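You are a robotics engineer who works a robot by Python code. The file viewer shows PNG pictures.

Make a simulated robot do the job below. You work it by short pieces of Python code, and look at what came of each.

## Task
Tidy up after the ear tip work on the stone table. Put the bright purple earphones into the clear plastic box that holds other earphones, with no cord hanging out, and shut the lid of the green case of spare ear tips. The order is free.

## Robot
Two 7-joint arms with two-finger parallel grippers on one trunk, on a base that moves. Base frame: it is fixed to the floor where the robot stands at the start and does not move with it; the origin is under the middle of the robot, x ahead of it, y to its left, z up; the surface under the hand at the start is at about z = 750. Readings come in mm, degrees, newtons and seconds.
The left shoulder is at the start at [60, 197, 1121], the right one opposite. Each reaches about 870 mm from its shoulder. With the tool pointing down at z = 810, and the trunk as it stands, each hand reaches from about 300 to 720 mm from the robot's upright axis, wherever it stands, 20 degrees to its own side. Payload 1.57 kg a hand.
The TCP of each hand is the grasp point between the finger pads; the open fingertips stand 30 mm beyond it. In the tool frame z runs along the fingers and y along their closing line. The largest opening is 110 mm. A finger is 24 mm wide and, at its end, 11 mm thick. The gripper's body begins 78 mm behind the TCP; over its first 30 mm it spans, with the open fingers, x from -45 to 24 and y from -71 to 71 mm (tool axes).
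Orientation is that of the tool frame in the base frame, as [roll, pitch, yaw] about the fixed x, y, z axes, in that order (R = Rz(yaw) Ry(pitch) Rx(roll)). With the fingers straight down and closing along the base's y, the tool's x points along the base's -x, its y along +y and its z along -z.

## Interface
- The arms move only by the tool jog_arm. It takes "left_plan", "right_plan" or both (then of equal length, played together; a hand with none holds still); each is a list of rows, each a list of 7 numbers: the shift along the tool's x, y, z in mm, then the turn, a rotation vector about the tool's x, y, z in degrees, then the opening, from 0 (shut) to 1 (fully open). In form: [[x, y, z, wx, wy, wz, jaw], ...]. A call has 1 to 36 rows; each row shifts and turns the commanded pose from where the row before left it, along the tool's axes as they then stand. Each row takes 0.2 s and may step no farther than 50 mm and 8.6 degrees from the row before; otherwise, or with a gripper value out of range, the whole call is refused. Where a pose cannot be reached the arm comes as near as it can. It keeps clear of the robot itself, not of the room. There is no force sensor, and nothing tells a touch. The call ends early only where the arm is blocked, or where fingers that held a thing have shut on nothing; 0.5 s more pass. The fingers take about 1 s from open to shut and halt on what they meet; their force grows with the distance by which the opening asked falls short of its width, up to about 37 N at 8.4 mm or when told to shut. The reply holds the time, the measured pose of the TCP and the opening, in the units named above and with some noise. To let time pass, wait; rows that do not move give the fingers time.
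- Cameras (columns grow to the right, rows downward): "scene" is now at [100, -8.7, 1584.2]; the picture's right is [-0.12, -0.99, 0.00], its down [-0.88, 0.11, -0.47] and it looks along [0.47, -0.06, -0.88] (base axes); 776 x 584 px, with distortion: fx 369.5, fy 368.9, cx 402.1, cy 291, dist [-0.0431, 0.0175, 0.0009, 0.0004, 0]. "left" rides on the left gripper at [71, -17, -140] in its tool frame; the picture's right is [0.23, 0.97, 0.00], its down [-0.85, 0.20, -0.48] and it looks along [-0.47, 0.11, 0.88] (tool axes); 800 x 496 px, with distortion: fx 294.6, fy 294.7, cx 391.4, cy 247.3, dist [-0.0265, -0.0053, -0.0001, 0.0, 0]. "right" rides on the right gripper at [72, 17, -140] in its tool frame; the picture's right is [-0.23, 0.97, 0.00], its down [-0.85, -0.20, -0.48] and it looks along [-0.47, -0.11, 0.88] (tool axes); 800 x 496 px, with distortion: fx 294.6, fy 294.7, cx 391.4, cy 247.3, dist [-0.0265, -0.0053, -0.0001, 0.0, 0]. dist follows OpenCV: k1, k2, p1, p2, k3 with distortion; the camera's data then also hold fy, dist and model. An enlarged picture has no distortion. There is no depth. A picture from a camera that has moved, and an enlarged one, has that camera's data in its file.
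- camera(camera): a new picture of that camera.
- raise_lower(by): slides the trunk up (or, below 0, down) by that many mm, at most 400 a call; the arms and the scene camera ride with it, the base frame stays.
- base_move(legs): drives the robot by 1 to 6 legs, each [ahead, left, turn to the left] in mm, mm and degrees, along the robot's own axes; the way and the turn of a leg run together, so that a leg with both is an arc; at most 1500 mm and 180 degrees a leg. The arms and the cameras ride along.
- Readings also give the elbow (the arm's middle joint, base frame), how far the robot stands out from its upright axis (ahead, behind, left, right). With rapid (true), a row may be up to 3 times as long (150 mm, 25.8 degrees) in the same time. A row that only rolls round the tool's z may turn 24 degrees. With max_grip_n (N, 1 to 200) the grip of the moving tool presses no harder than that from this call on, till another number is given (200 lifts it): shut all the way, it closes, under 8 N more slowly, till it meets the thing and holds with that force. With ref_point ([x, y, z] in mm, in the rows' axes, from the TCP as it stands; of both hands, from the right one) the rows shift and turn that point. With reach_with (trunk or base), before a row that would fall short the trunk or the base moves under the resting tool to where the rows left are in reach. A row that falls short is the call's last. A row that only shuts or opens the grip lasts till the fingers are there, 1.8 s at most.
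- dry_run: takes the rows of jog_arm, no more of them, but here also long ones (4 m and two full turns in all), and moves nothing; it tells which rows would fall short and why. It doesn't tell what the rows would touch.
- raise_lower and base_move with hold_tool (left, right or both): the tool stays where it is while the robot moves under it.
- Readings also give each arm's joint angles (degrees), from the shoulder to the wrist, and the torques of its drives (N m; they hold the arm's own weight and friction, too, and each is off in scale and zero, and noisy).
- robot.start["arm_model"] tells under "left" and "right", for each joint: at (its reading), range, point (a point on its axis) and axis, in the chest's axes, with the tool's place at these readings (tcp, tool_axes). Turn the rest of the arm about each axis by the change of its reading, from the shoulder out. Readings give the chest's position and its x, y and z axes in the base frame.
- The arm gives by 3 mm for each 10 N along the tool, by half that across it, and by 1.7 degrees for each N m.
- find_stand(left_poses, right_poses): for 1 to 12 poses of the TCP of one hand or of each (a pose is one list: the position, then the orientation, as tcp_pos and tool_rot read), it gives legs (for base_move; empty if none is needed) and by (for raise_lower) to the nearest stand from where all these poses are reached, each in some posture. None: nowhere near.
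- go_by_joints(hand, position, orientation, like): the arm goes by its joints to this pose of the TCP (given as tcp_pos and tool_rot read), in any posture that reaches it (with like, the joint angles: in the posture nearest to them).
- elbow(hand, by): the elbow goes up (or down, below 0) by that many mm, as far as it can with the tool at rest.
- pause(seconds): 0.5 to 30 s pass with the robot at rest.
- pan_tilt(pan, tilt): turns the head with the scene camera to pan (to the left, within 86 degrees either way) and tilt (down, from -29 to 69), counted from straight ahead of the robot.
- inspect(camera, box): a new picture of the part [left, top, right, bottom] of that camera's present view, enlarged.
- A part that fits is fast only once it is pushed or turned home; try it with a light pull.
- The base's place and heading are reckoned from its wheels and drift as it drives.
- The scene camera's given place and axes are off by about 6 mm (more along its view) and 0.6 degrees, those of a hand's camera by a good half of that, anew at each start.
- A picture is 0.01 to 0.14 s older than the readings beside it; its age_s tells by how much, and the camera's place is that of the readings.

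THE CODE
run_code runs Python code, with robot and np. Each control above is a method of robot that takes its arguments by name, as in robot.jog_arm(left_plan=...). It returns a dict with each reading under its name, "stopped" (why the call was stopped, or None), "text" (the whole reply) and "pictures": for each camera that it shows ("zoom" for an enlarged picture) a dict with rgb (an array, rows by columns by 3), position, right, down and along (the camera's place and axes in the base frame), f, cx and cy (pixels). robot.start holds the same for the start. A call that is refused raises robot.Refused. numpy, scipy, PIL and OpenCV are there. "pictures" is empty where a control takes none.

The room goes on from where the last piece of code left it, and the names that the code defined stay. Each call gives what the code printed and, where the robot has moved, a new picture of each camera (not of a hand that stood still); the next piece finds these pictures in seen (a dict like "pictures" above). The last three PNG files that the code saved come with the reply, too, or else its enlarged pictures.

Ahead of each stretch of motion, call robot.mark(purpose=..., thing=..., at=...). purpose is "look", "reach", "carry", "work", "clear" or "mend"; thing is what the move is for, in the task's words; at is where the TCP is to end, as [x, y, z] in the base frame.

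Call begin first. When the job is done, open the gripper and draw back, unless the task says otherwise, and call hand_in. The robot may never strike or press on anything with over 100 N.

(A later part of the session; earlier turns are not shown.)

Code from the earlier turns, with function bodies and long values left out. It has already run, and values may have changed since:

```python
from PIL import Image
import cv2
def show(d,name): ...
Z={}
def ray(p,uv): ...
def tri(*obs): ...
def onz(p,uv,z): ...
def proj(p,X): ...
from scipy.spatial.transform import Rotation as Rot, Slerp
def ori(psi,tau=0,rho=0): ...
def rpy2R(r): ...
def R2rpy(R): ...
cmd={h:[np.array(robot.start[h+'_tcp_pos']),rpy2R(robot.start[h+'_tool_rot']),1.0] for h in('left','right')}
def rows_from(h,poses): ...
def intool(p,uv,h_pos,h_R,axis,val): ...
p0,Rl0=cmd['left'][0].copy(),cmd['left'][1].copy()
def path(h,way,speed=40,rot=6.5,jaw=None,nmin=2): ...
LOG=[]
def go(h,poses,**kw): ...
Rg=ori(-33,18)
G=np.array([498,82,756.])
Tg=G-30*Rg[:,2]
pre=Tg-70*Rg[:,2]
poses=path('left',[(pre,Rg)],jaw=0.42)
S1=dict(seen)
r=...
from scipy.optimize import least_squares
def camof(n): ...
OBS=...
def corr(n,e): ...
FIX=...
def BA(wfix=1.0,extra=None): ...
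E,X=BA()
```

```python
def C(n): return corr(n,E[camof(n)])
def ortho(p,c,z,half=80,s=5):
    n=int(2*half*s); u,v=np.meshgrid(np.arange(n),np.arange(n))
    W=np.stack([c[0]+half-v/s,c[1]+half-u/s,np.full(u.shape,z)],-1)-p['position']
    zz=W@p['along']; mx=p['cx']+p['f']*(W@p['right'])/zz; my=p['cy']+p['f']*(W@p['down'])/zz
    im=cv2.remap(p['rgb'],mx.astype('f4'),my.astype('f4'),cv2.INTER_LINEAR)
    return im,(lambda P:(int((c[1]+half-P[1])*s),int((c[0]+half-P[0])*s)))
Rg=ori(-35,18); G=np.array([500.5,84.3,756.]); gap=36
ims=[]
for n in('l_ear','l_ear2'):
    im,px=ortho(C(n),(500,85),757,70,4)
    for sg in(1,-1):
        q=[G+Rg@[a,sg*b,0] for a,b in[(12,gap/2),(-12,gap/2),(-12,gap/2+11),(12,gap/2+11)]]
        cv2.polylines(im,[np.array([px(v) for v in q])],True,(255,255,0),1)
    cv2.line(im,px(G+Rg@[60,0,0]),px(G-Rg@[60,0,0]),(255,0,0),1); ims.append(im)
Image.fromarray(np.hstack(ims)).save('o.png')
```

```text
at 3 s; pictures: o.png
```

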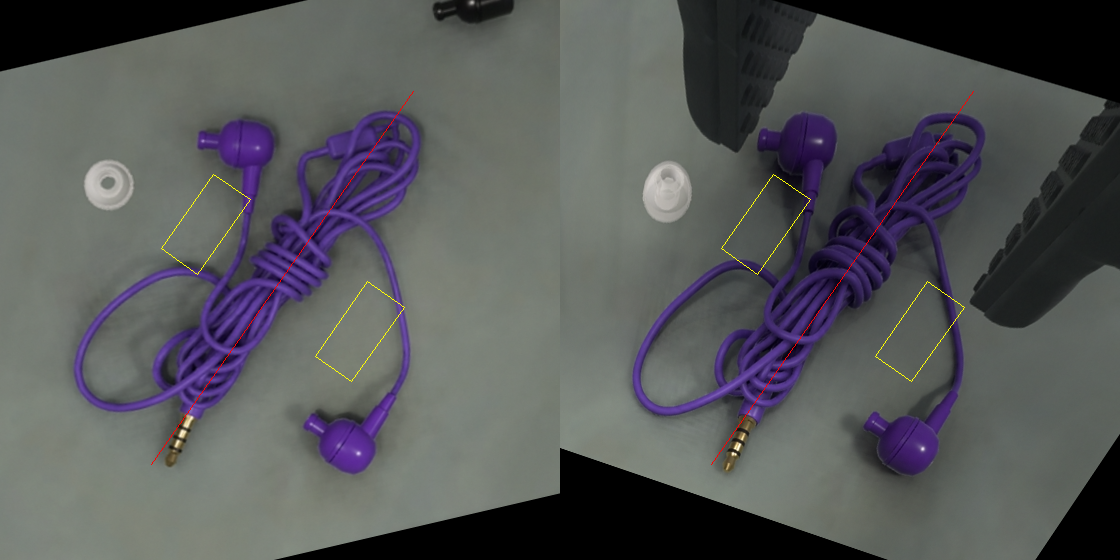

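```python
Rg=ori(-33.5,18); G=np.array([502,82,755.6]); Tg=G-30*Rg[:,2]
robot.mark(purpose='reach',thing='bright purple earphones',at=[float(v) for v in Tg])
r=go('left',path('left',[(Tg,Rg)],speed=18,jaw=0.37))
p2=np.array(r['left_tcp_pos']);Rl2=rpy2R(r['left_tool_rot']); print('tip',p2+Rl2@[0,0,30],'low corner',p2+Rl2@[12,0,30])
Z['l_g']=robot.inspect(camera='left',box=[280,120,520,280])['pictures']['zoom']; show(Z['l_g'],'l_g.png')
```

```text
stopped None | cmd [494.3  87.1 784.1] [180.   18.  146.5]
time_s: 4.6
left_tcp_pos: [494.8, 88.9, 783.8]
left_tool_rot: [179.6, 18.1, 146.5]
left_finger_gap: 40.1
left_joint angles: [-1.6, 48.3, 10.1, 115.9, -2.4, -0.4, -23.7]
left_joint torques: [-0.74, -13.55, 1.0, -2.45, 0.04, -0.27, 0.07]
left_elbow: [315.9, 180.9, 1300.4]
right_tcp_pos: [409.6, -185.6, 1052.5]
right_tool_rot: [-180.0, -0.1, -180.0]
right_finger_gap: 110.2
right_joint angles: [-5.4, 5.5, -3.7, 115.6, 0.4, 58.9, 1.5]
right_joint torques: [0.06, -7.44, 0.03, -5.02, -0.04, 0.13, -0.03]
right_elbow: [123.5, -195.8, 1424.7]
left joints allow a turn about the tool's z of: [310.0, -360.0]
trunk travel left (down, up): [-616.0, 374.0]
robot x, y, heading: [-0.0, -0.6, -0.0]
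stands out: [528.0, 289.0, 266.0, 271.0]
chest position: [1.5, -0.2, 1120.1]
chest axes: [[1.0, 0.0, -0.0019], [0.0, 1.0, 0.0002], [0.0019, -0.0002, 1.0]]
head pan, tilt: [-7.2, 61.8]
tip [502.7  83.9 755.3] low corner [493.2  90.2 751.6]
at 5 s; pictures: scene, left, l_g.png
```

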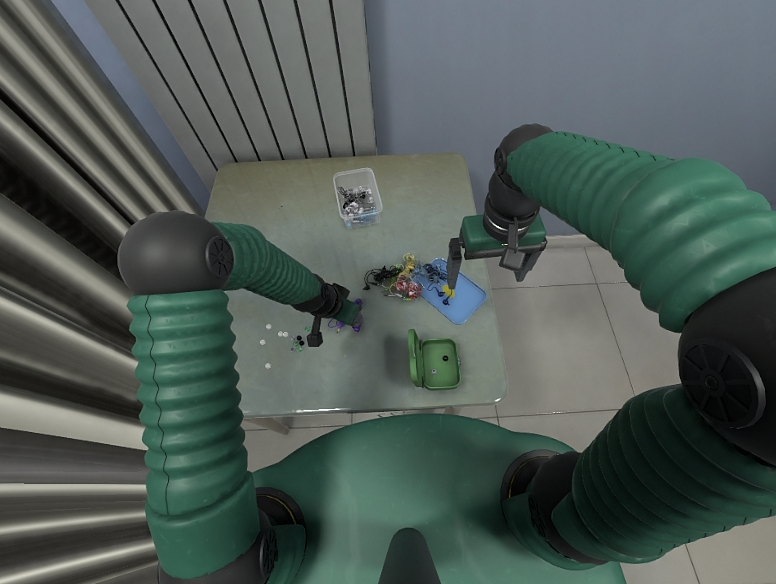

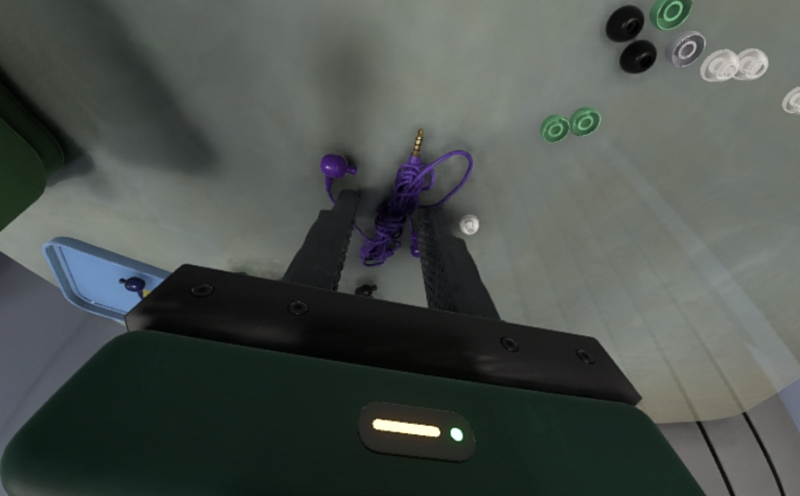

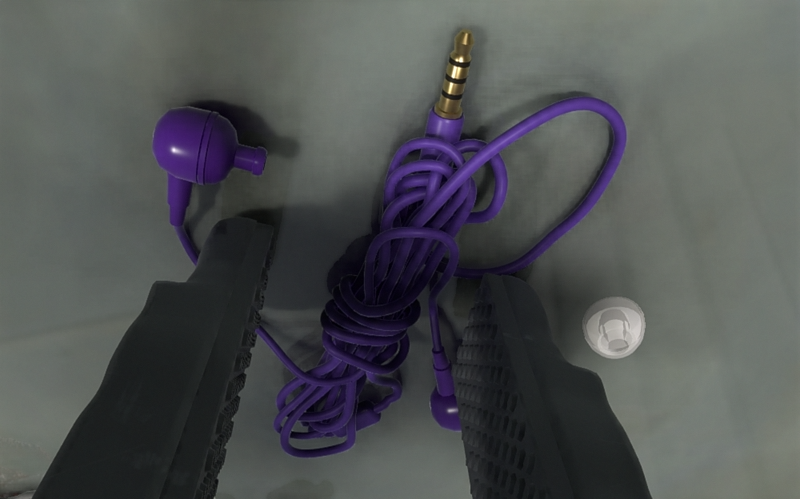

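```python
r=go('left',[(cmd['left'][0],cmd['left'][1],0.0)],max_grip_n=15)
Z['l_g2']=robot.inspect(camera='left',box=[280,120,520,280])['pictures']['zoom']; show(Z['l_g2'],'l_g2.png')
```

```text
stopped None | cmd [494.3  87.1 784.1] [180.   18.  146.5]
time_s: 6.5
left_tcp_pos: [494.8, 88.8, 783.9]
left_tool_rot: [179.6, 17.9, 146.6]
left_finger_gap: 17.2
left_joint angles: [-1.8, 48.3, 9.9, 115.7, -2.4, 0.0, -23.6]
left_joint torques: [-1.09, -13.9, 0.71, -2.49, 0.08, -0.19, 0.1]
left_elbow: [315.4, 183.4, 1303.7]
right_tcp_pos: [409.6, -185.5, 1052.4]
right_tool_rot: [-180.0, -0.1, -180.0]
right_finger_gap: 110.2
right_joint angles: [-5.4, 5.5, -3.7, 115.6, 0.4, 58.9, 1.5]
right_joint torques: [0.06, -7.48, 0.11, -5.08, -0.05, 0.09, -0.01]
right_elbow: [123.5, -195.8, 1424.7]
left joints allow a turn about the tool's z of: [310.0, -360.0]
trunk travel left (down, up): [-616.0, 374.0]
robot x, y, heading: [-0.0, -0.6, -0.0]
stands out: [524.0, 289.0, 266.0, 270.0]
chest position: [1.5, -0.2, 1120.1]
chest axes: [[1.0, 0.0, -0.002], [0.0, 1.0, 0.0002], [0.002, -0.0002, 1.0]]
head pan, tilt: [-7.2, 61.8]
at 6 s; pictures: scene, left, l_g2.png
```

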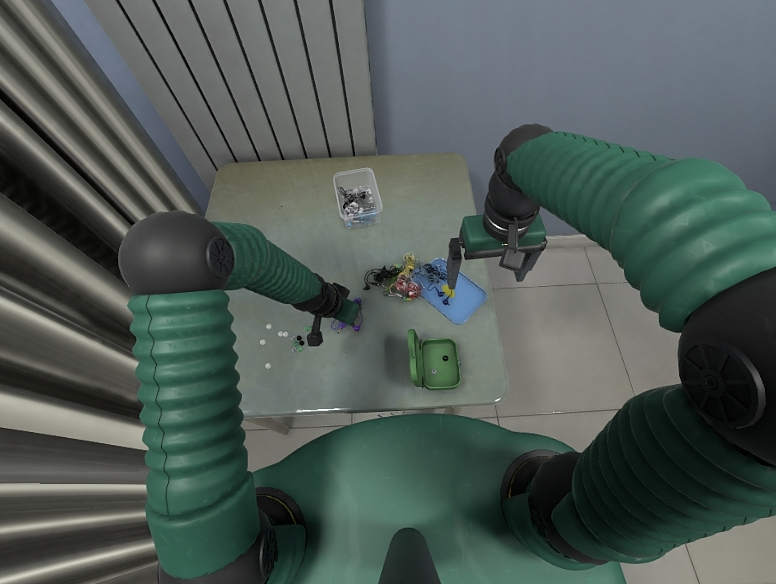

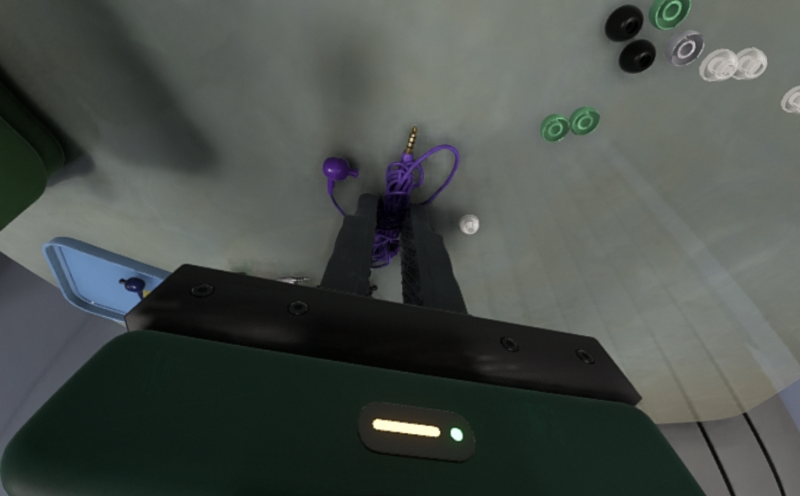

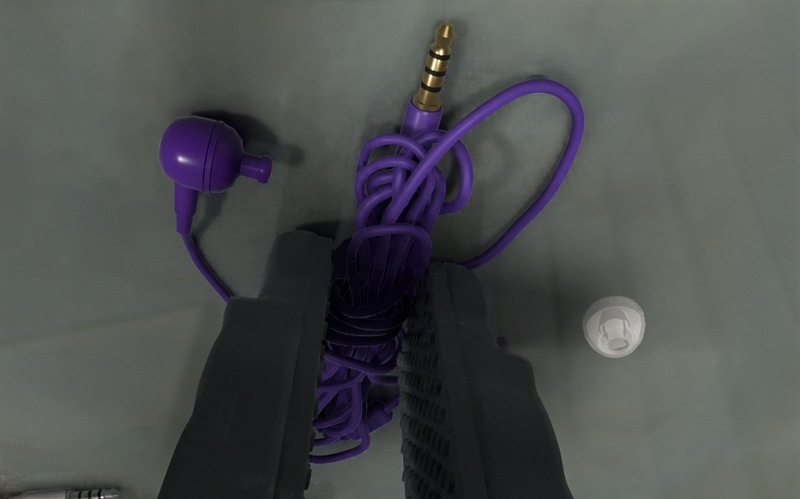

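```python
robot.mark(purpose='carry',thing='bright purple earphones',at=[820.,35.,830.])
r=go('left',path('left',[(Tg+[0,0,70],Rg),(Tg+[25,-3,155],ori(-28,22))],speed=28))
Z['l_h']=robot.inspect(camera='left',box=[280,110,520,290])['pictures']['zoom']; show(Z['l_h'],'l_h.png')
Z['s_h']=robot.inspect(camera='scene',box=[290,230,410,340])['pictures']['zoom']; show(Z['s_h'],'s_h.png')
print('bottom',[onz(C('s_box3'),u,750) for u in [(293,536),(550,484),(474,194)]],[onz(C('l_box'),u,750) for u in [(577,166),(280,135)]])
for z in (810,820,830,840):
    print(z,'rim',[onz(C('s_box3'),u,z) for u in [(177,105),(476,54),(568,400),(244,454)]],[onz(C('l_box'),u,z) for u in [(585,245),(180,200)]])
```

```text
stopped None | cmd [519.3  84.1 939.1] [180.  22. 152.]
time_s: 8.5
left_tcp_pos: [519.7, 84.9, 939.0]
left_tool_rot: [179.7, 21.9, 152.0]
left_finger_gap: 16.0
left_joint angles: [1.5, 25.6, 14.0, 116.8, 1.3, 17.0, -19.2]
left_joint torques: [-0.5, -12.34, 0.89, -4.38, 0.05, -0.46, 0.03]
left_elbow: [226.1, 195.8, 1386.6]
right_tcp_pos: [409.8, -185.6, 1052.3]
right_tool_rot: [-180.0, -0.1, -180.0]
right_finger_gap: 110.2
right_joint angles: [-5.4, 5.5, -3.7, 115.5, 0.4, 58.9, 1.5]
right_joint torques: [-0.01, -8.21, 0.08, -4.97, -0.06, 0.07, -0.02]
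right_elbow: [123.5, -195.8, 1424.7]
left joints allow a turn about the tool's z of: [210.0, -160.0]
trunk travel left (down, up): [-616.0, 374.0]
robot x, y, heading: [-0.0, -0.6, -0.0]
stands out: [548.0, 289.0, 266.0, 271.0]
chest position: [1.6, -0.3, 1120.1]
chest axes: [[1.0, 0.0, -0.0021], [0.0, 1.0, 0.0003], [0.0021, -0.0003, 1.0]]
head pan, tilt: [-7.2, 61.8]
bottom [array([772.3,  76.9, 750. ]), array([784.4, -19.9, 750. ]), array([933.9,  -3.4, 750. ])] [array([772.1,  79.8, 750. ]), array([782.4, -16.9, 750. ])]
810 rim [array([934.2, 104.3, 810. ]), array([946.3, -10.2, 810. ]), array([772.2, -28.7, 810. ]), array([762.4,  86.2, 810. ])] [array([761.6,  89.3, 810. ]), array([773.1, -29.9, 810. ])]
820 rim [array([923.5, 102.9, 820. ]), array([935.4, -10.1, 820. ]), array([763.6, -28.4, 820. ]), array([754.,  85., 820.])] [array([754.9,  89.7, 820. ]), array([766., -27., 820.])]
830 rim [array([912.8, 101.5, 830. ]), array([924.6, -10.1, 830. ]), array([755. , -28.1, 830. ]), array([745.5,  83.8, 830. ])] [array([748.1,  90. , 830. ]), array([759., -24., 830.])]
840 rim [array([902.1, 100. , 840. ]), array([913.8, -10. , 840. ]), array([746.4, -27.8, 840. ]), array([737. ,  82.6, 840. ])] [array([741.3,  90.4, 840. ]), array([752. , -21.1, 840. ])]
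at 9 s; pictures: scene, left, l_h.png, s_h.png
```

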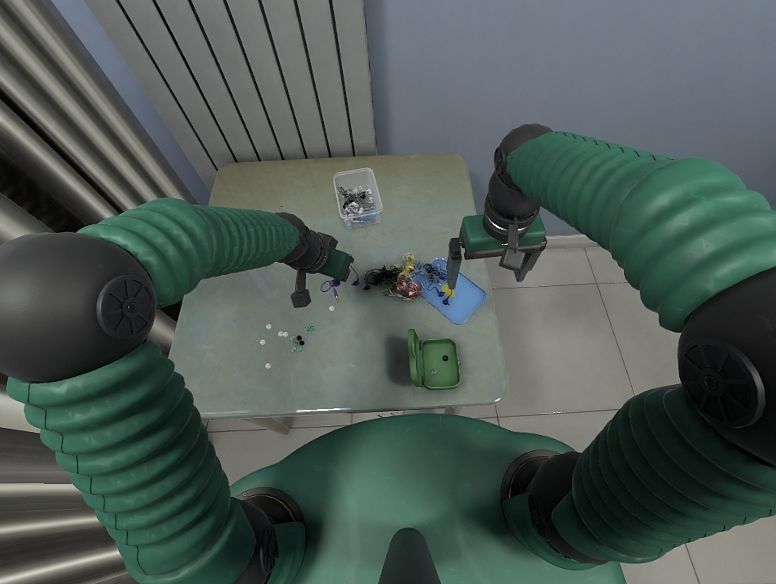

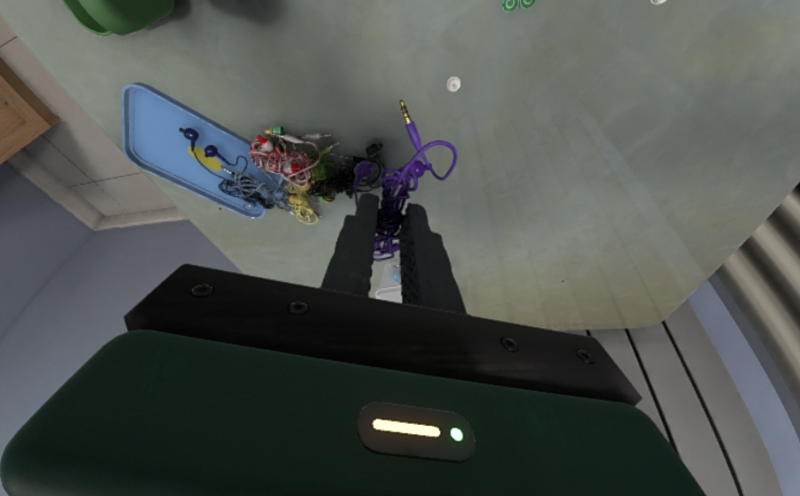

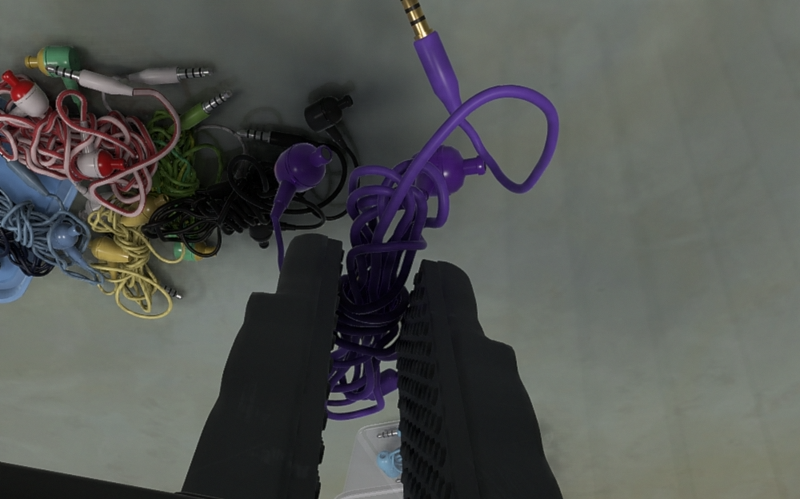

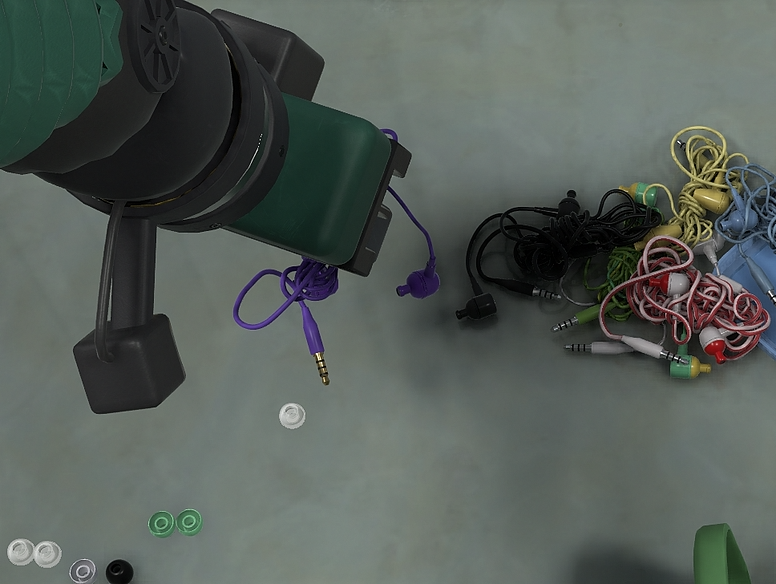

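```python
Z['L3']=seen['left']
p3=np.array(LOG[-1]['left_tcp_pos']);Rl3=rpy2R(LOG[-1]['left_tool_rot']); tip=p3+Rl3@[0,0,27]
H=Rot.from_euler('z',-28,degrees=True).as_matrix()
for k,o in {'jack':[('s_h',(327,384)),('L3',(402,100))],'jackb':[('s_h',(318,354)),('l_h',(423,36))],'budA':[('s_h',(424,283)),('l_h',(300,166))],'loop':[('s_h',(237,315)),('l_h',(552,120))]}.items():
    P,e=tri(*[(C(n),uv) for n,uv in o]); print(k,P,e,H.T@(P-tip))
```

```text
jack [481.   95.5 864.4] [0.0, 0.0] [-49.2  -9.  -49.5]
jackb [491.2  97.5 872.5] [0.0, 0.0] [-41.2  -2.4 -41.5]
budA [528.6  53.1 855.6] [0.7, 0.7] [ 12.7 -24.1 -58.4]
loop [490.1 122.6 914.7] [0.4, 0.4] [-53.9  19.3   0.8]
at 9 s; pictures: none, as the robot has not moved
```

```python
for tau in (46,50,54,58):
  for x in (845,855):
    Rr=ori(-4,tau); T1=np.array([x,37,915])-27*Rr[:,2]; T2=np.array([x,37,800])-27*Rr[:,2]
    poses=path('left',[(T1,Rr)],speed=30)+[(T1+(T2-T1)*i/5,Rr,0) for i in range(1,6)]
    print(tau,x,len(poses),robot.dry_run(left_plan=rows_from('left',poses))['text'])
```

```text
46 845 18 every row is in reach
46 855 19 left hand would fall short: row 18, 19 (row 18: the arm is stretched; short by 12.0 mm and 0.0 degrees; the last pose is in reach with the trunk moved by -50.0 mm; with reach_with the robot looks for a place from which the rows are in reach)
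50 845 18 every row is in reach
50 855 19 every row is in reach
54 845 18 every row is in reach
54 855 19 every row is in reach
58 845 18 every row is in reach
58 855 19 every row is in reach
at 9 s; pictures: scene
```

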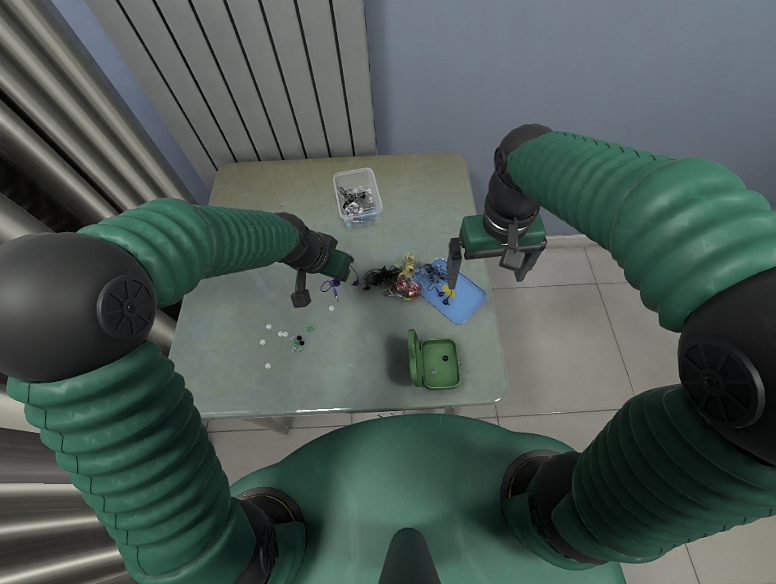

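```python
Rr=ori(-4,50); T1=np.array([850,37,920])-27*Rr[:,2]
robot.mark(purpose='carry',thing='bright purple earphones',at=[float(v) for v in np.array([850,37,802])-27*Rr[:,2]])
r=go('left',path('left',[(T1,Rr)],speed=28))
Z['l_b']=robot.inspect(camera='left',box=[260,30,560,290])['pictures']['zoom']; show(Z['l_b'],'l_b.png')
Z['s_b']=robot.inspect(camera='scene',box=[300,130,410,240])['pictures']['zoom']; show(Z['s_b'],'s_b.png')
```

```text
stopped None | cmd [829.4  38.4 937.4] [180.  50. 176.]
time_s: 13.0
left_tcp_pos: [828.6, 39.1, 937.0]
left_tool_rot: [179.5, 50.0, 175.7]
left_finger_gap: 15.9
left_joint angles: [-20.6, 70.4, -17.1, 45.8, 7.5, 15.8, 11.7]
left_joint torques: [-0.48, -19.98, -1.86, -6.67, -0.02, -0.9, 0.05]
left_elbow: [347.0, 101.9, 1190.2]
right_tcp_pos: [409.9, -186.0, 1052.6]
right_tool_rot: [-180.0, -0.1, -180.0]
right_finger_gap: 110.2
right_joint angles: [-5.4, 5.4, -3.7, 115.7, 0.4, 58.9, 1.6]
right_joint torques: [0.04, -7.68, 0.14, -5.03, -0.05, 0.1, -0.01]
right_elbow: [122.4, -192.2, 1426.2]
left joints allow a turn about the tool's z of: [220.0, -90.0]
trunk travel left (down, up): [-616.0, 374.0]
robot x, y, heading: [-0.0, -0.6, -0.0]
stands out: [860.0, 289.0, 283.0, 271.0]
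chest position: [3.1, 0.4, 1120.3]
chest axes: [[1.0, 0.0, -0.0027], [0.0, 1.0, 0.0007], [0.0027, -0.0007, 1.0]]
head pan, tilt: [-7.2, 61.8]
at 13 s; pictures: scene, left, l_b.png, s_b.png
```

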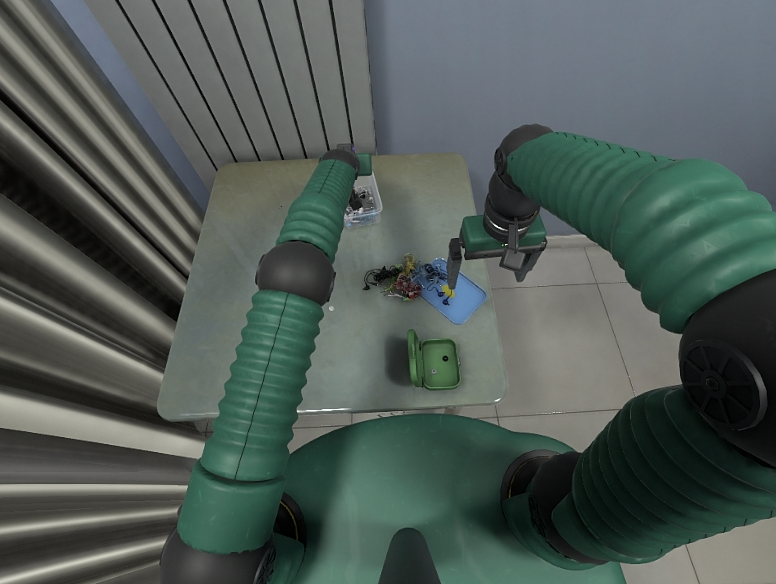

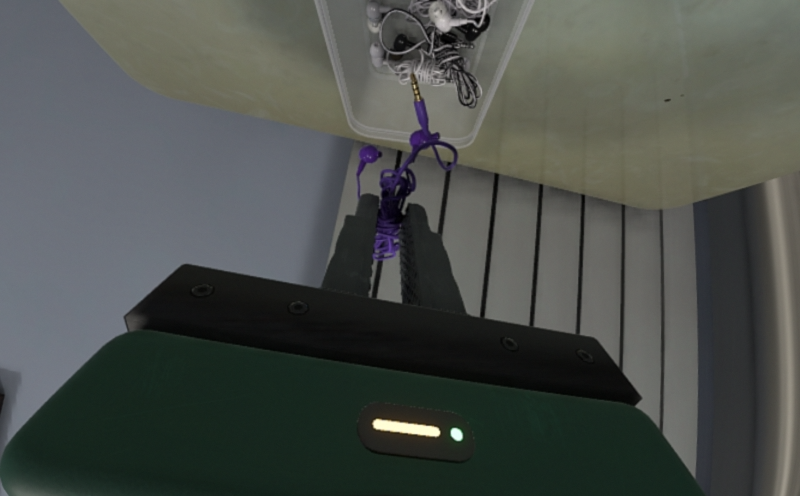

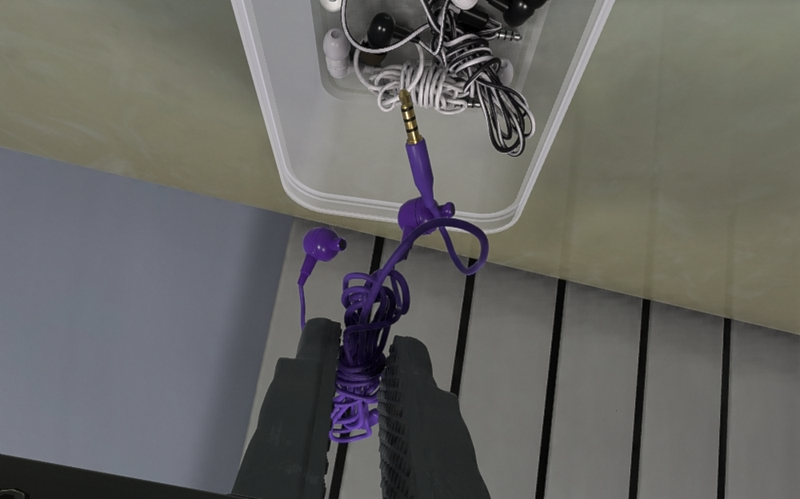

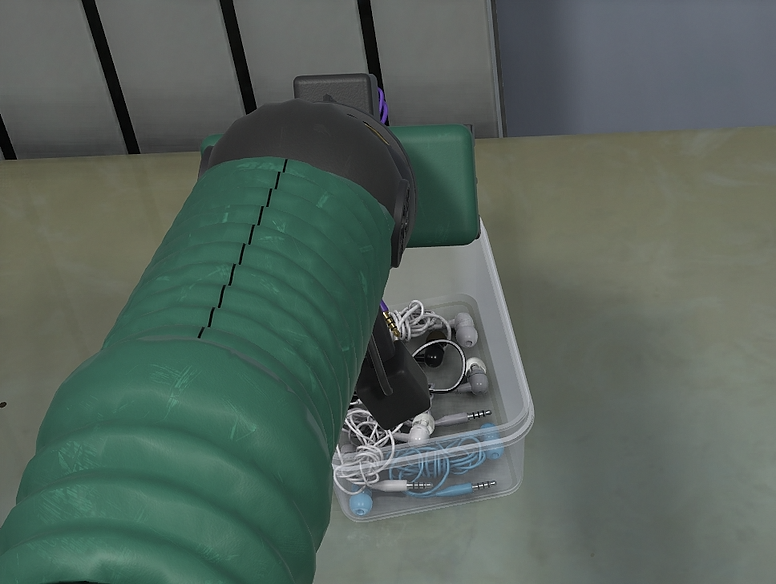

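```python
for k,o in {'jack':[('s_b',(398,340)),('l_b',(404,90))],
 'farR':[('s_box3',(466,65)),('l_b',(289,199))],'farL':[('s_box3',(190,116)),('l_b',(514,228))],
 'blackend':[('s_box3',(228,210)),('l_b',(512,155))],'blackbud':[('s_box3',(416,287)),('l_b',(381,27))],'whitewrap':[('s_box3',(340,240)),('l_b',(435,90))],'blackwrap':[('s_box3',(305,283)),('l_b',(468,55))],'whitebud':[('s_box3',(461,237)),('l_b',(337,66))]}.items():
    P,e=tri(*[(C(n),uv) for n,uv in o]); print(k,P,e)
for z in (810,820,830):
    print(z,[onz(C('l_b'),u,z) for u in [(236,0),(284,185),(310,208),(490,230),(520,210),(610,0)]])
    print(z,[onz(C('s_box3'),u,z) for u in [(560,365),(484,90),(440,62),(215,100),(184,145),(234,410)]])
```

```text
jack [776.4  34.8 882.4] [0.1, 0.1]
farR [925.7  -7.8 822.1] [2.4, 2.4]
farL [917.5  99.7 818.2] [1.7, 1.7]
blackend [886.2  87.9 802.3] [0.4, 0.4]
blackbud [863.4  22.1 776.1] [0.1, 0.1]
whitewrap [913.8  51.2 752.6] [0.3, 0.3]
blackwrap [981.3  74.  658.7] [0.6, 0.6]
whitebud [895.6   3.5 767.3] [0.4, 0.4]
810 [array([832.8, -24.8, 810. ]), array([931. , -14.8, 810. ]), array([947.1,  -1.7, 810. ]), array([934.1,  93.5, 810. ]), array([912.7, 101.8, 810. ]), array([806.5,  90.1, 810. ])]
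810 [array([788.6, -27.4, 810. ]), array([926.9, -11.6, 810. ]), array([943.8,   3.8, 810. ]), array([934.9,  89.9, 810. ]), array([913.1, 102.3, 810. ]), array([782.7,  88.9, 810. ])]
820 [array([823.3, -21.2, 820. ]), array([915.5, -11.9, 820. ]), array([930.6,   0.4, 820. ]), array([918.4,  89.9, 820. ]), array([898.3,  97.6, 820. ]), array([798.6,  86.6, 820. ])]
820 [array([779.7, -27.1, 820. ]), array([916.4, -11.6, 820. ]), array([933. ,   3.7, 820. ]), array([924.2,  88.7, 820. ]), array([902.7, 100.9, 820. ]), array([774. ,  87.6, 820. ])]
830 [array([813.8, -17.6, 830. ]), array([900. ,  -8.9, 830. ]), array([914.1,   2.6, 830. ]), array([902.7,  86.3, 830. ]), array([883.9,  93.5, 830. ]), array([790.7,  83.2, 830. ])]
830 [array([770.9, -26.9, 830. ]), array([905.8, -11.5, 830. ]), array([922.2,   3.6, 830. ]), array([913.5,  87.5, 830. ]), array([892.3,  99.5, 830. ]), array([765.3,  86.4, 830. ])]
at 13 s; pictures: none, as the robot has not moved
```

```python
Z['l_j']=robot.inspect(camera='left',box=[345,60,480,180])['pictures']['zoom']; show(Z['l_j'],'l_j.png')
print(C('l_b')['position'],[(n,Z[n]['f']) for n in('l_h','l_b','l_j','l_g','l_ear2')])
print((np.array([491.2,97.5,872.5])-C('l_h')['position'])@C('l_h')['along'],(np.array([528.6,53.1,855.6])-C('l_h')['position'])@C('l_h')['along'])
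for uv in[(404,90),(416,143),(321,244),(416,215)]:
    o,d=ray(C('l_b'),uv)
    print(uv,[(D,o+d*D/(d@C('l_b')['along'])) for D in(120,150,170,190,220)])
```

```text
[676.9  33.9 973.8] [('l_h', 808.8), ('l_b', 551.3), ('l_j', 1198.9), ('l_g', 910.1), ('l_ear2', 1119.7)]
174.91920135679968 224.43281858839163
(404, 90) [(120, array([780. ,  34.9, 879.2])), (150, array([805.8,  35.2, 855.5])), (170, array([822.9,  35.3, 839.7])), (190, array([840.1,  35.5, 823.9])), (220, array([865.9,  35.8, 800.3]))]
(416, 143) [(120, array([782. ,  39.6, 889.9])), (150, array([808.3,  41. , 868.9])), (170, array([825.8,  41.9, 854.9])), (190, array([843.3,  42.9, 840.9])), (220, array([869.6,  44.3, 819.9]))]
(321, 244) [(120, array([787.8,  23.2, 914.5])), (150, array([815.5,  20.5, 899.7])), (170, array([834. ,  18.8, 889.8])), (190, array([852.5,  17. , 880. ])), (220, array([880.2,  14.3, 865.1]))]
(416, 215) [(120, array([785. ,  42.4, 905. ])), (150, array([812. ,  44.5, 887.8])), (170, array([830. ,  45.9, 876.3])), (190, array([848. ,  47.3, 864.8])), (220, array([875. ,  49.5, 847.6]))]
at 13 s; pictures: l_j.png
```

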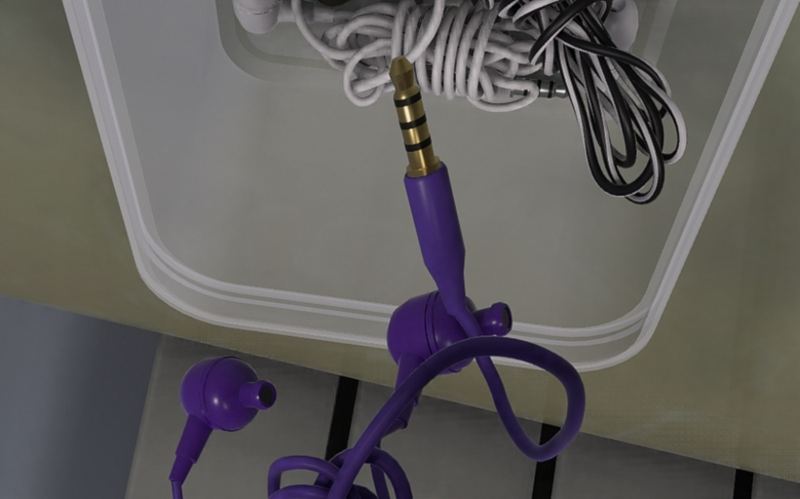

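```python
T2=np.array([846,34,815])-27*Rr[:,2]
poses=path('left',[(T2,Rr)],speed=14)
print(robot.dry_run(left_plan=rows_from('left',poses))['text'])
r=go('left',poses)
Z['l_b2']=robot.inspect(camera='left',box=[220,40,580,300])['pictures']['zoom']; show(Z['l_b2'],'l_b2.png')
Z['s_b2']=robot.inspect(camera='scene',box=[310,150,410,250])['pictures']['zoom']; show(Z['s_b2'],'s_b2.png')
```

```text
every row is in reach
stopped None | cmd [825.4  35.4 832.4] [180.  50. 176.]
time_s: 15.7
left_tcp_pos: [825.0, 36.2, 832.6]
left_tool_rot: [179.5, 50.0, 175.7]
left_finger_gap: 15.9
left_joint angles: [-20.9, 84.2, -19.7, 38.5, 8.4, 9.9, 15.9]
left_joint torques: [-0.38, -20.91, -1.54, -5.81, -0.02, -0.92, 0.05]
left_elbow: [357.9, 94.2, 1119.5]
right_tcp_pos: [409.8, -185.9, 1052.6]
right_tool_rot: [-180.0, -0.1, -180.0]
right_finger_gap: 110.2
right_joint angles: [-5.4, 5.4, -3.7, 115.7, 0.4, 58.9, 1.6]
right_joint torques: [-0.01, -7.62, 0.12, -5.06, -0.05, 0.12, 0.0]
right_elbow: [122.4, -192.2, 1426.2]
left joints allow a turn about the tool's z of: [230.0, -110.0]
trunk travel left (down, up): [-616.0, 374.0]
robot x, y, heading: [-0.0, -0.6, -0.0]
stands out: [856.0, 289.0, 283.0, 271.0]
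chest position: [3.0, 0.4, 1120.3]
chest axes: [[1.0, 0.0, -0.0027], [0.0, 1.0, 0.0006], [0.0027, -0.0006, 1.0]]
head pan, tilt: [-7.2, 61.8]
at 16 s; pictures: scene, left, l_b2.png, s_b2.png
```

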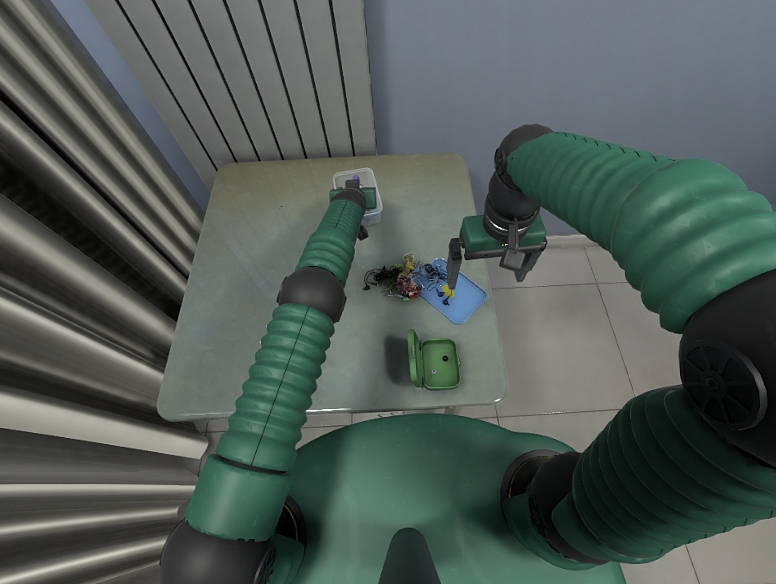

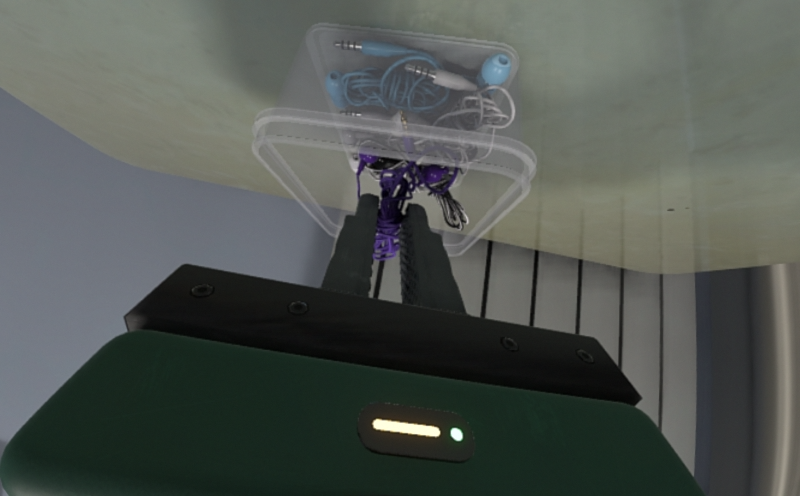

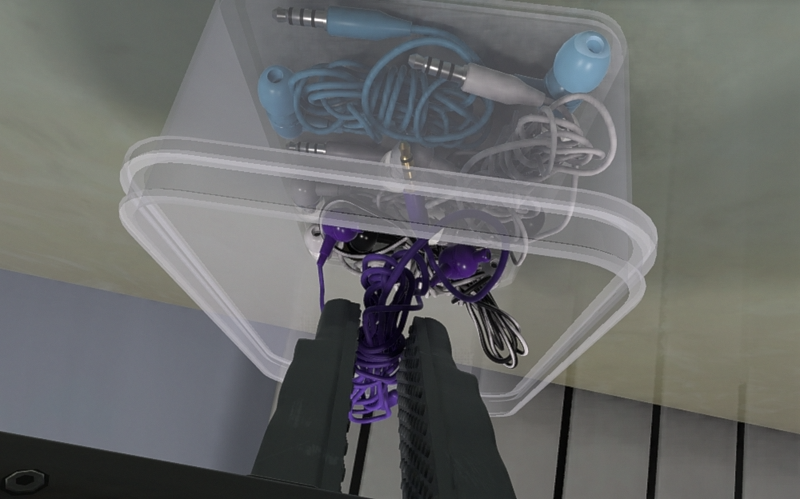

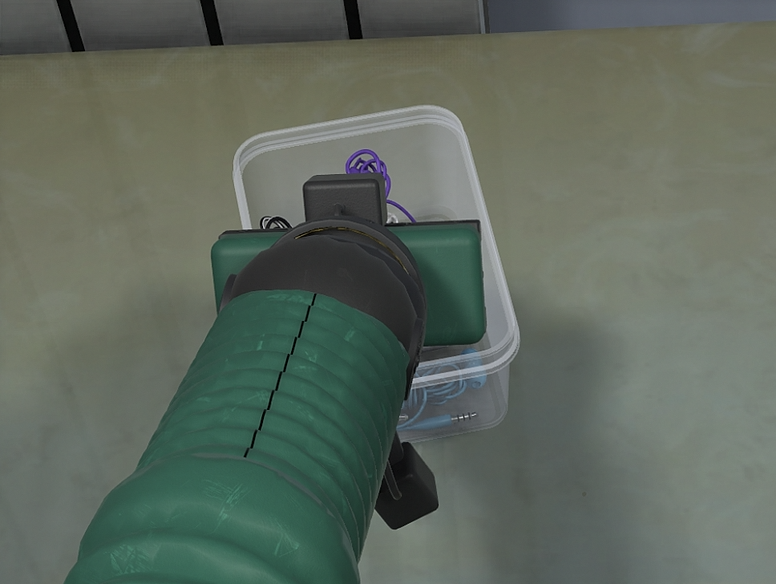

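```python
for k,o in {'blackend':[('l_b2',(513,367)),('l_b',(512,155))],'blackbud':[('l_b2',(368,238)),('l_b',(381,27))],
'bluejack':[('l_b2',(273,14)),('l_box',(311,163))],'wj':[('l_b2',(409,61)),('l_box',(416,188))],'wbud2':[('l_b2',(400,165)),('l_box',(408,290))],
'farend':[('l_b2',(372,423)),('s_b2',(365,150))],'farL':[('l_b2',(508,413)),('l_b',(510,229))]}.items():
    P,e=tri(*[(C(n),uv) for n,uv in o]); print(k,P,e)
for z in (810,815,820): print(z,[onz(C('l_b2'),u,z) for u in [(160,188),(600,252),(122,215),(644,290)]])
Rr2=ori(-4,46); T3=np.array([845,33,803])-27*Rr2[:,2]
poses=path('left',[(T3,Rr2)],speed=6)
print(len(poses),robot.dry_run(left_plan=rows_from('left',poses))['text'])
```

```text
blackend [886.3  88.5 802.4] [0.8, 0.8]
blackbud [873.6  21.8 765.1] [0.3, 0.3]
bluejack [782.8  -4.5 761.8] [1.0, 1.0]
wj [784.5  29.  763.8] [1.9, 1.9]
wbud2 [824.9  31.  763.7] [1.6, 1.6]
farend [891.3  36.1 834.5] [0.7, 0.7]
farL [925.7 101.2 812.7] [0.5, 0.5]
810 [array([782.9, -19.8, 810. ]), array([774.2,  73. , 810. ]), array([799.3, -34.2, 810. ]), array([786.5,  89.3, 810. ])]
815 [array([773.7, -15.6, 815. ]), array([765.7,  69.4, 815. ]), array([788.7, -28.8, 815. ]), array([776.9,  84.3, 815. ])]
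820 [array([764.4, -11.4, 820. ]), array([757.2,  65.8, 820. ]), array([778.1, -23.4, 820. ]), array([767.4,  79.3, 820. ])]
3 every row is in reach
at 16 s; pictures: scene
```

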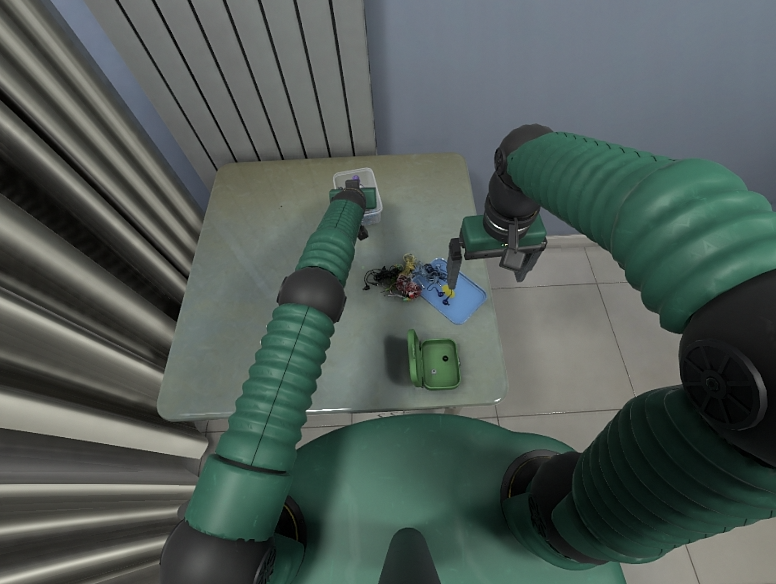

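```python
T3=np.array([844,32,799])-27*Rr2[:,2]
poses=path('left',[(T3,Rr2)],speed=6)
t=robot.dry_run(left_plan=rows_from('left',poses))['text']; print(t)
assert 'every row' in t
r=go('left',poses+[(T3,Rr2,0.33)])
Z['l_b3']=robot.inspect(camera='left',box=[220,40,580,300])['pictures']['zoom']; show(Z['l_b3'],'l_b3.png')
Z['s_b3']=robot.inspect(camera='scene',box=[310,150,410,250])['pictures']['zoom']; show(Z['s_b3'],'s_b3.png')
```

```text
every row is in reach
stopped None | cmd [824.6  33.4 817.8] [180.  46. 176.]
time_s: 17.7
left_tcp_pos: [823.9, 35.2, 817.1]
left_tool_rot: [179.5, 46.0, 175.8]
left_finger_gap: 35.9
left_joint angles: [-18.6, 90.5, -19.3, 25.0, 8.2, 20.5, 16.1]
left_joint torques: [-0.43, -20.29, -1.67, -6.55, -0.11, -0.81, 0.1]
left_elbow: [356.0, 109.2, 1085.3]
right_tcp_pos: [409.7, -185.9, 1052.6]
right_tool_rot: [-180.0, -0.1, -180.0]
right_finger_gap: 110.2
right_joint angles: [-5.4, 5.4, -3.7, 115.7, 0.4, 58.9, 1.6]
right_joint torques: [0.06, -7.7, 0.06, -5.03, -0.04, 0.1, 0.0]
right_elbow: [122.4, -192.2, 1426.2]
left joints allow a turn about the tool's z of: [210.0, -170.0]
trunk travel left (down, up): [-616.0, 374.0]
robot x, y, heading: [-0.0, -0.6, -0.0]
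stands out: [856.0, 289.0, 281.0, 271.0]
chest position: [2.9, 0.4, 1120.3]
chest axes: [[1.0, 0.0, -0.0026], [0.0, 1.0, 0.0006], [0.0026, -0.0006, 1.0]]
head pan, tilt: [-7.2, 61.8]
at 18 s; pictures: scene, left, l_b3.png, s_b3.png
```

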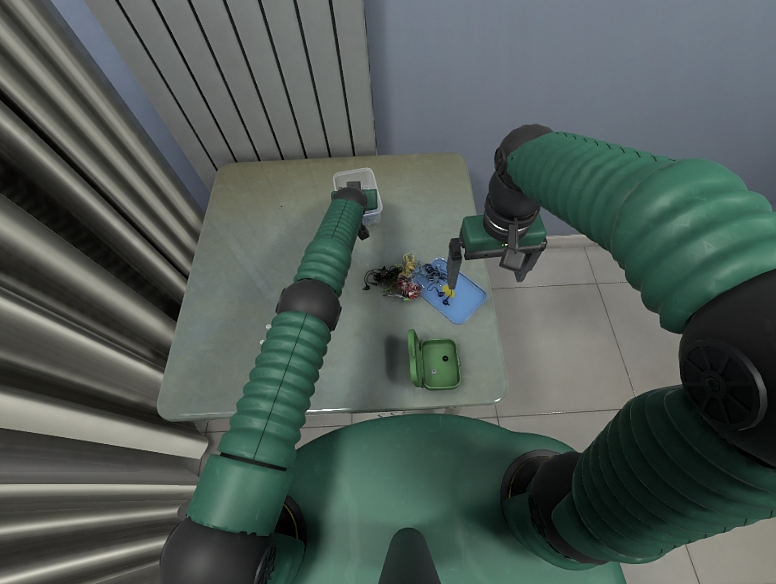

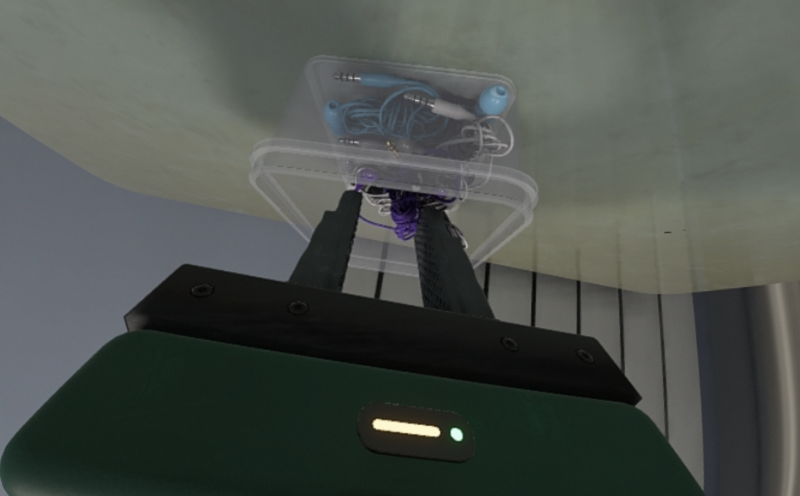

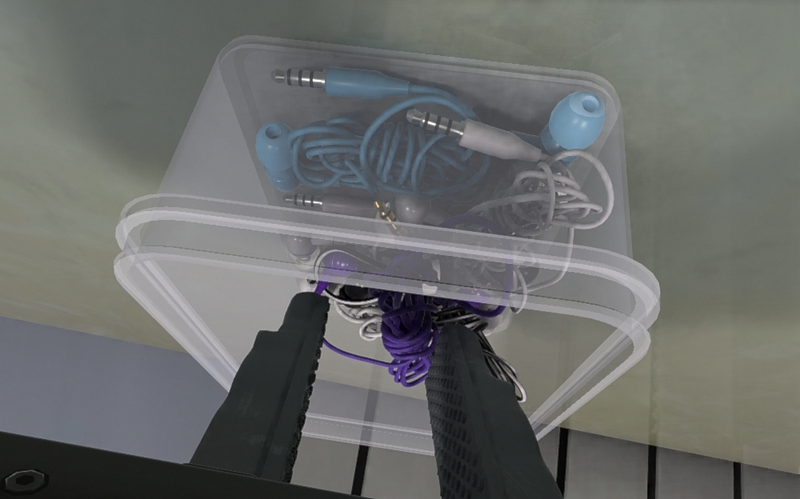

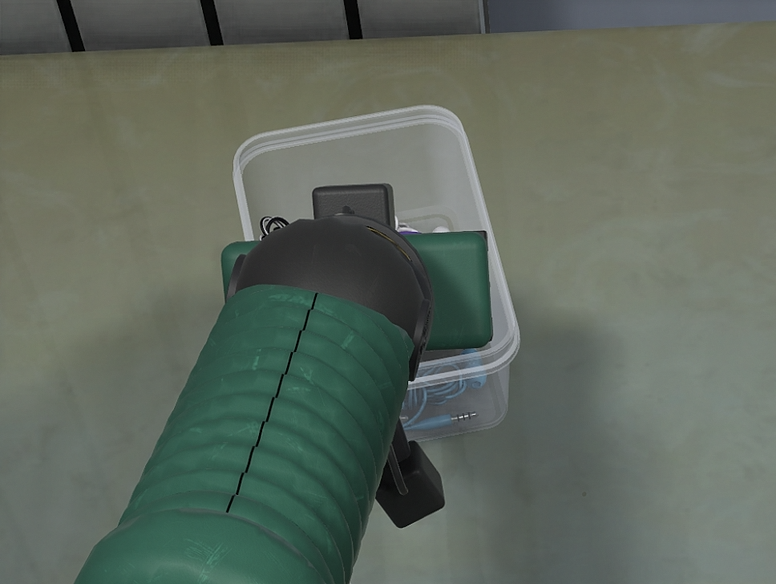

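```python
W1=T3-40*Rr2[:,2]+[0,0,12]; W2=np.array([745,60,950.])
robot.mark(purpose='clear',thing='bright purple earphones',at=[float(v) for v in W2])
r=go('left',path('left',[(W1,Rr2),(W2,ori(-5,34))],speed=28))
Z['l_b4']=robot.inspect(camera='left',box=[260,70,480,230])['pictures']['zoom']; show(Z['l_b4'],'l_b4.png')
Z['s_b4']=robot.inspect(camera='scene',box=[310,150,410,250])['pictures']['zoom']; show(Z['s_b4'],'s_b4.png')
```

```text
stopped None | cmd [745.  60. 950.] [180.  34. 175.]
time_s: 19.9
left_tcp_pos: [743.4, 60.4, 952.0]
left_tool_rot: [179.5, 34.2, 174.9]
left_finger_gap: 35.9
left_joint angles: [-19.0, 54.5, -11.1, 65.4, 6.3, 26.7, 5.5]
left_joint torques: [-0.27, -17.95, -1.42, -6.8, 0.02, -0.56, 0.11]
left_elbow: [319.3, 113.6, 1273.1]
right_tcp_pos: [409.7, -185.7, 1052.7]
right_tool_rot: [-180.0, -0.1, -180.0]
right_finger_gap: 110.2
right_joint angles: [-5.4, 5.4, -3.7, 115.6, 0.4, 58.9, 1.5]
right_joint torques: [0.07, -7.97, 0.07, -4.84, -0.08, 0.09, 0.01]
right_elbow: [126.8, -189.7, 1426.6]
left joints allow a turn about the tool's z of: [210.0, -100.0]
trunk travel left (down, up): [-616.0, 374.0]
robot x, y, heading: [-0.0, -0.6, -0.0]
stands out: [772.0, 289.0, 282.0, 271.0]
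chest position: [2.7, 0.6, 1120.3]
chest axes: [[1.0, 0.0, -0.0024], [0.0, 1.0, 0.0004], [0.0024, -0.0004, 1.0]]
head pan, tilt: [-7.2, 61.8]
at 20 s; pictures: scene, left, l_b4.png, s_b4.png
```

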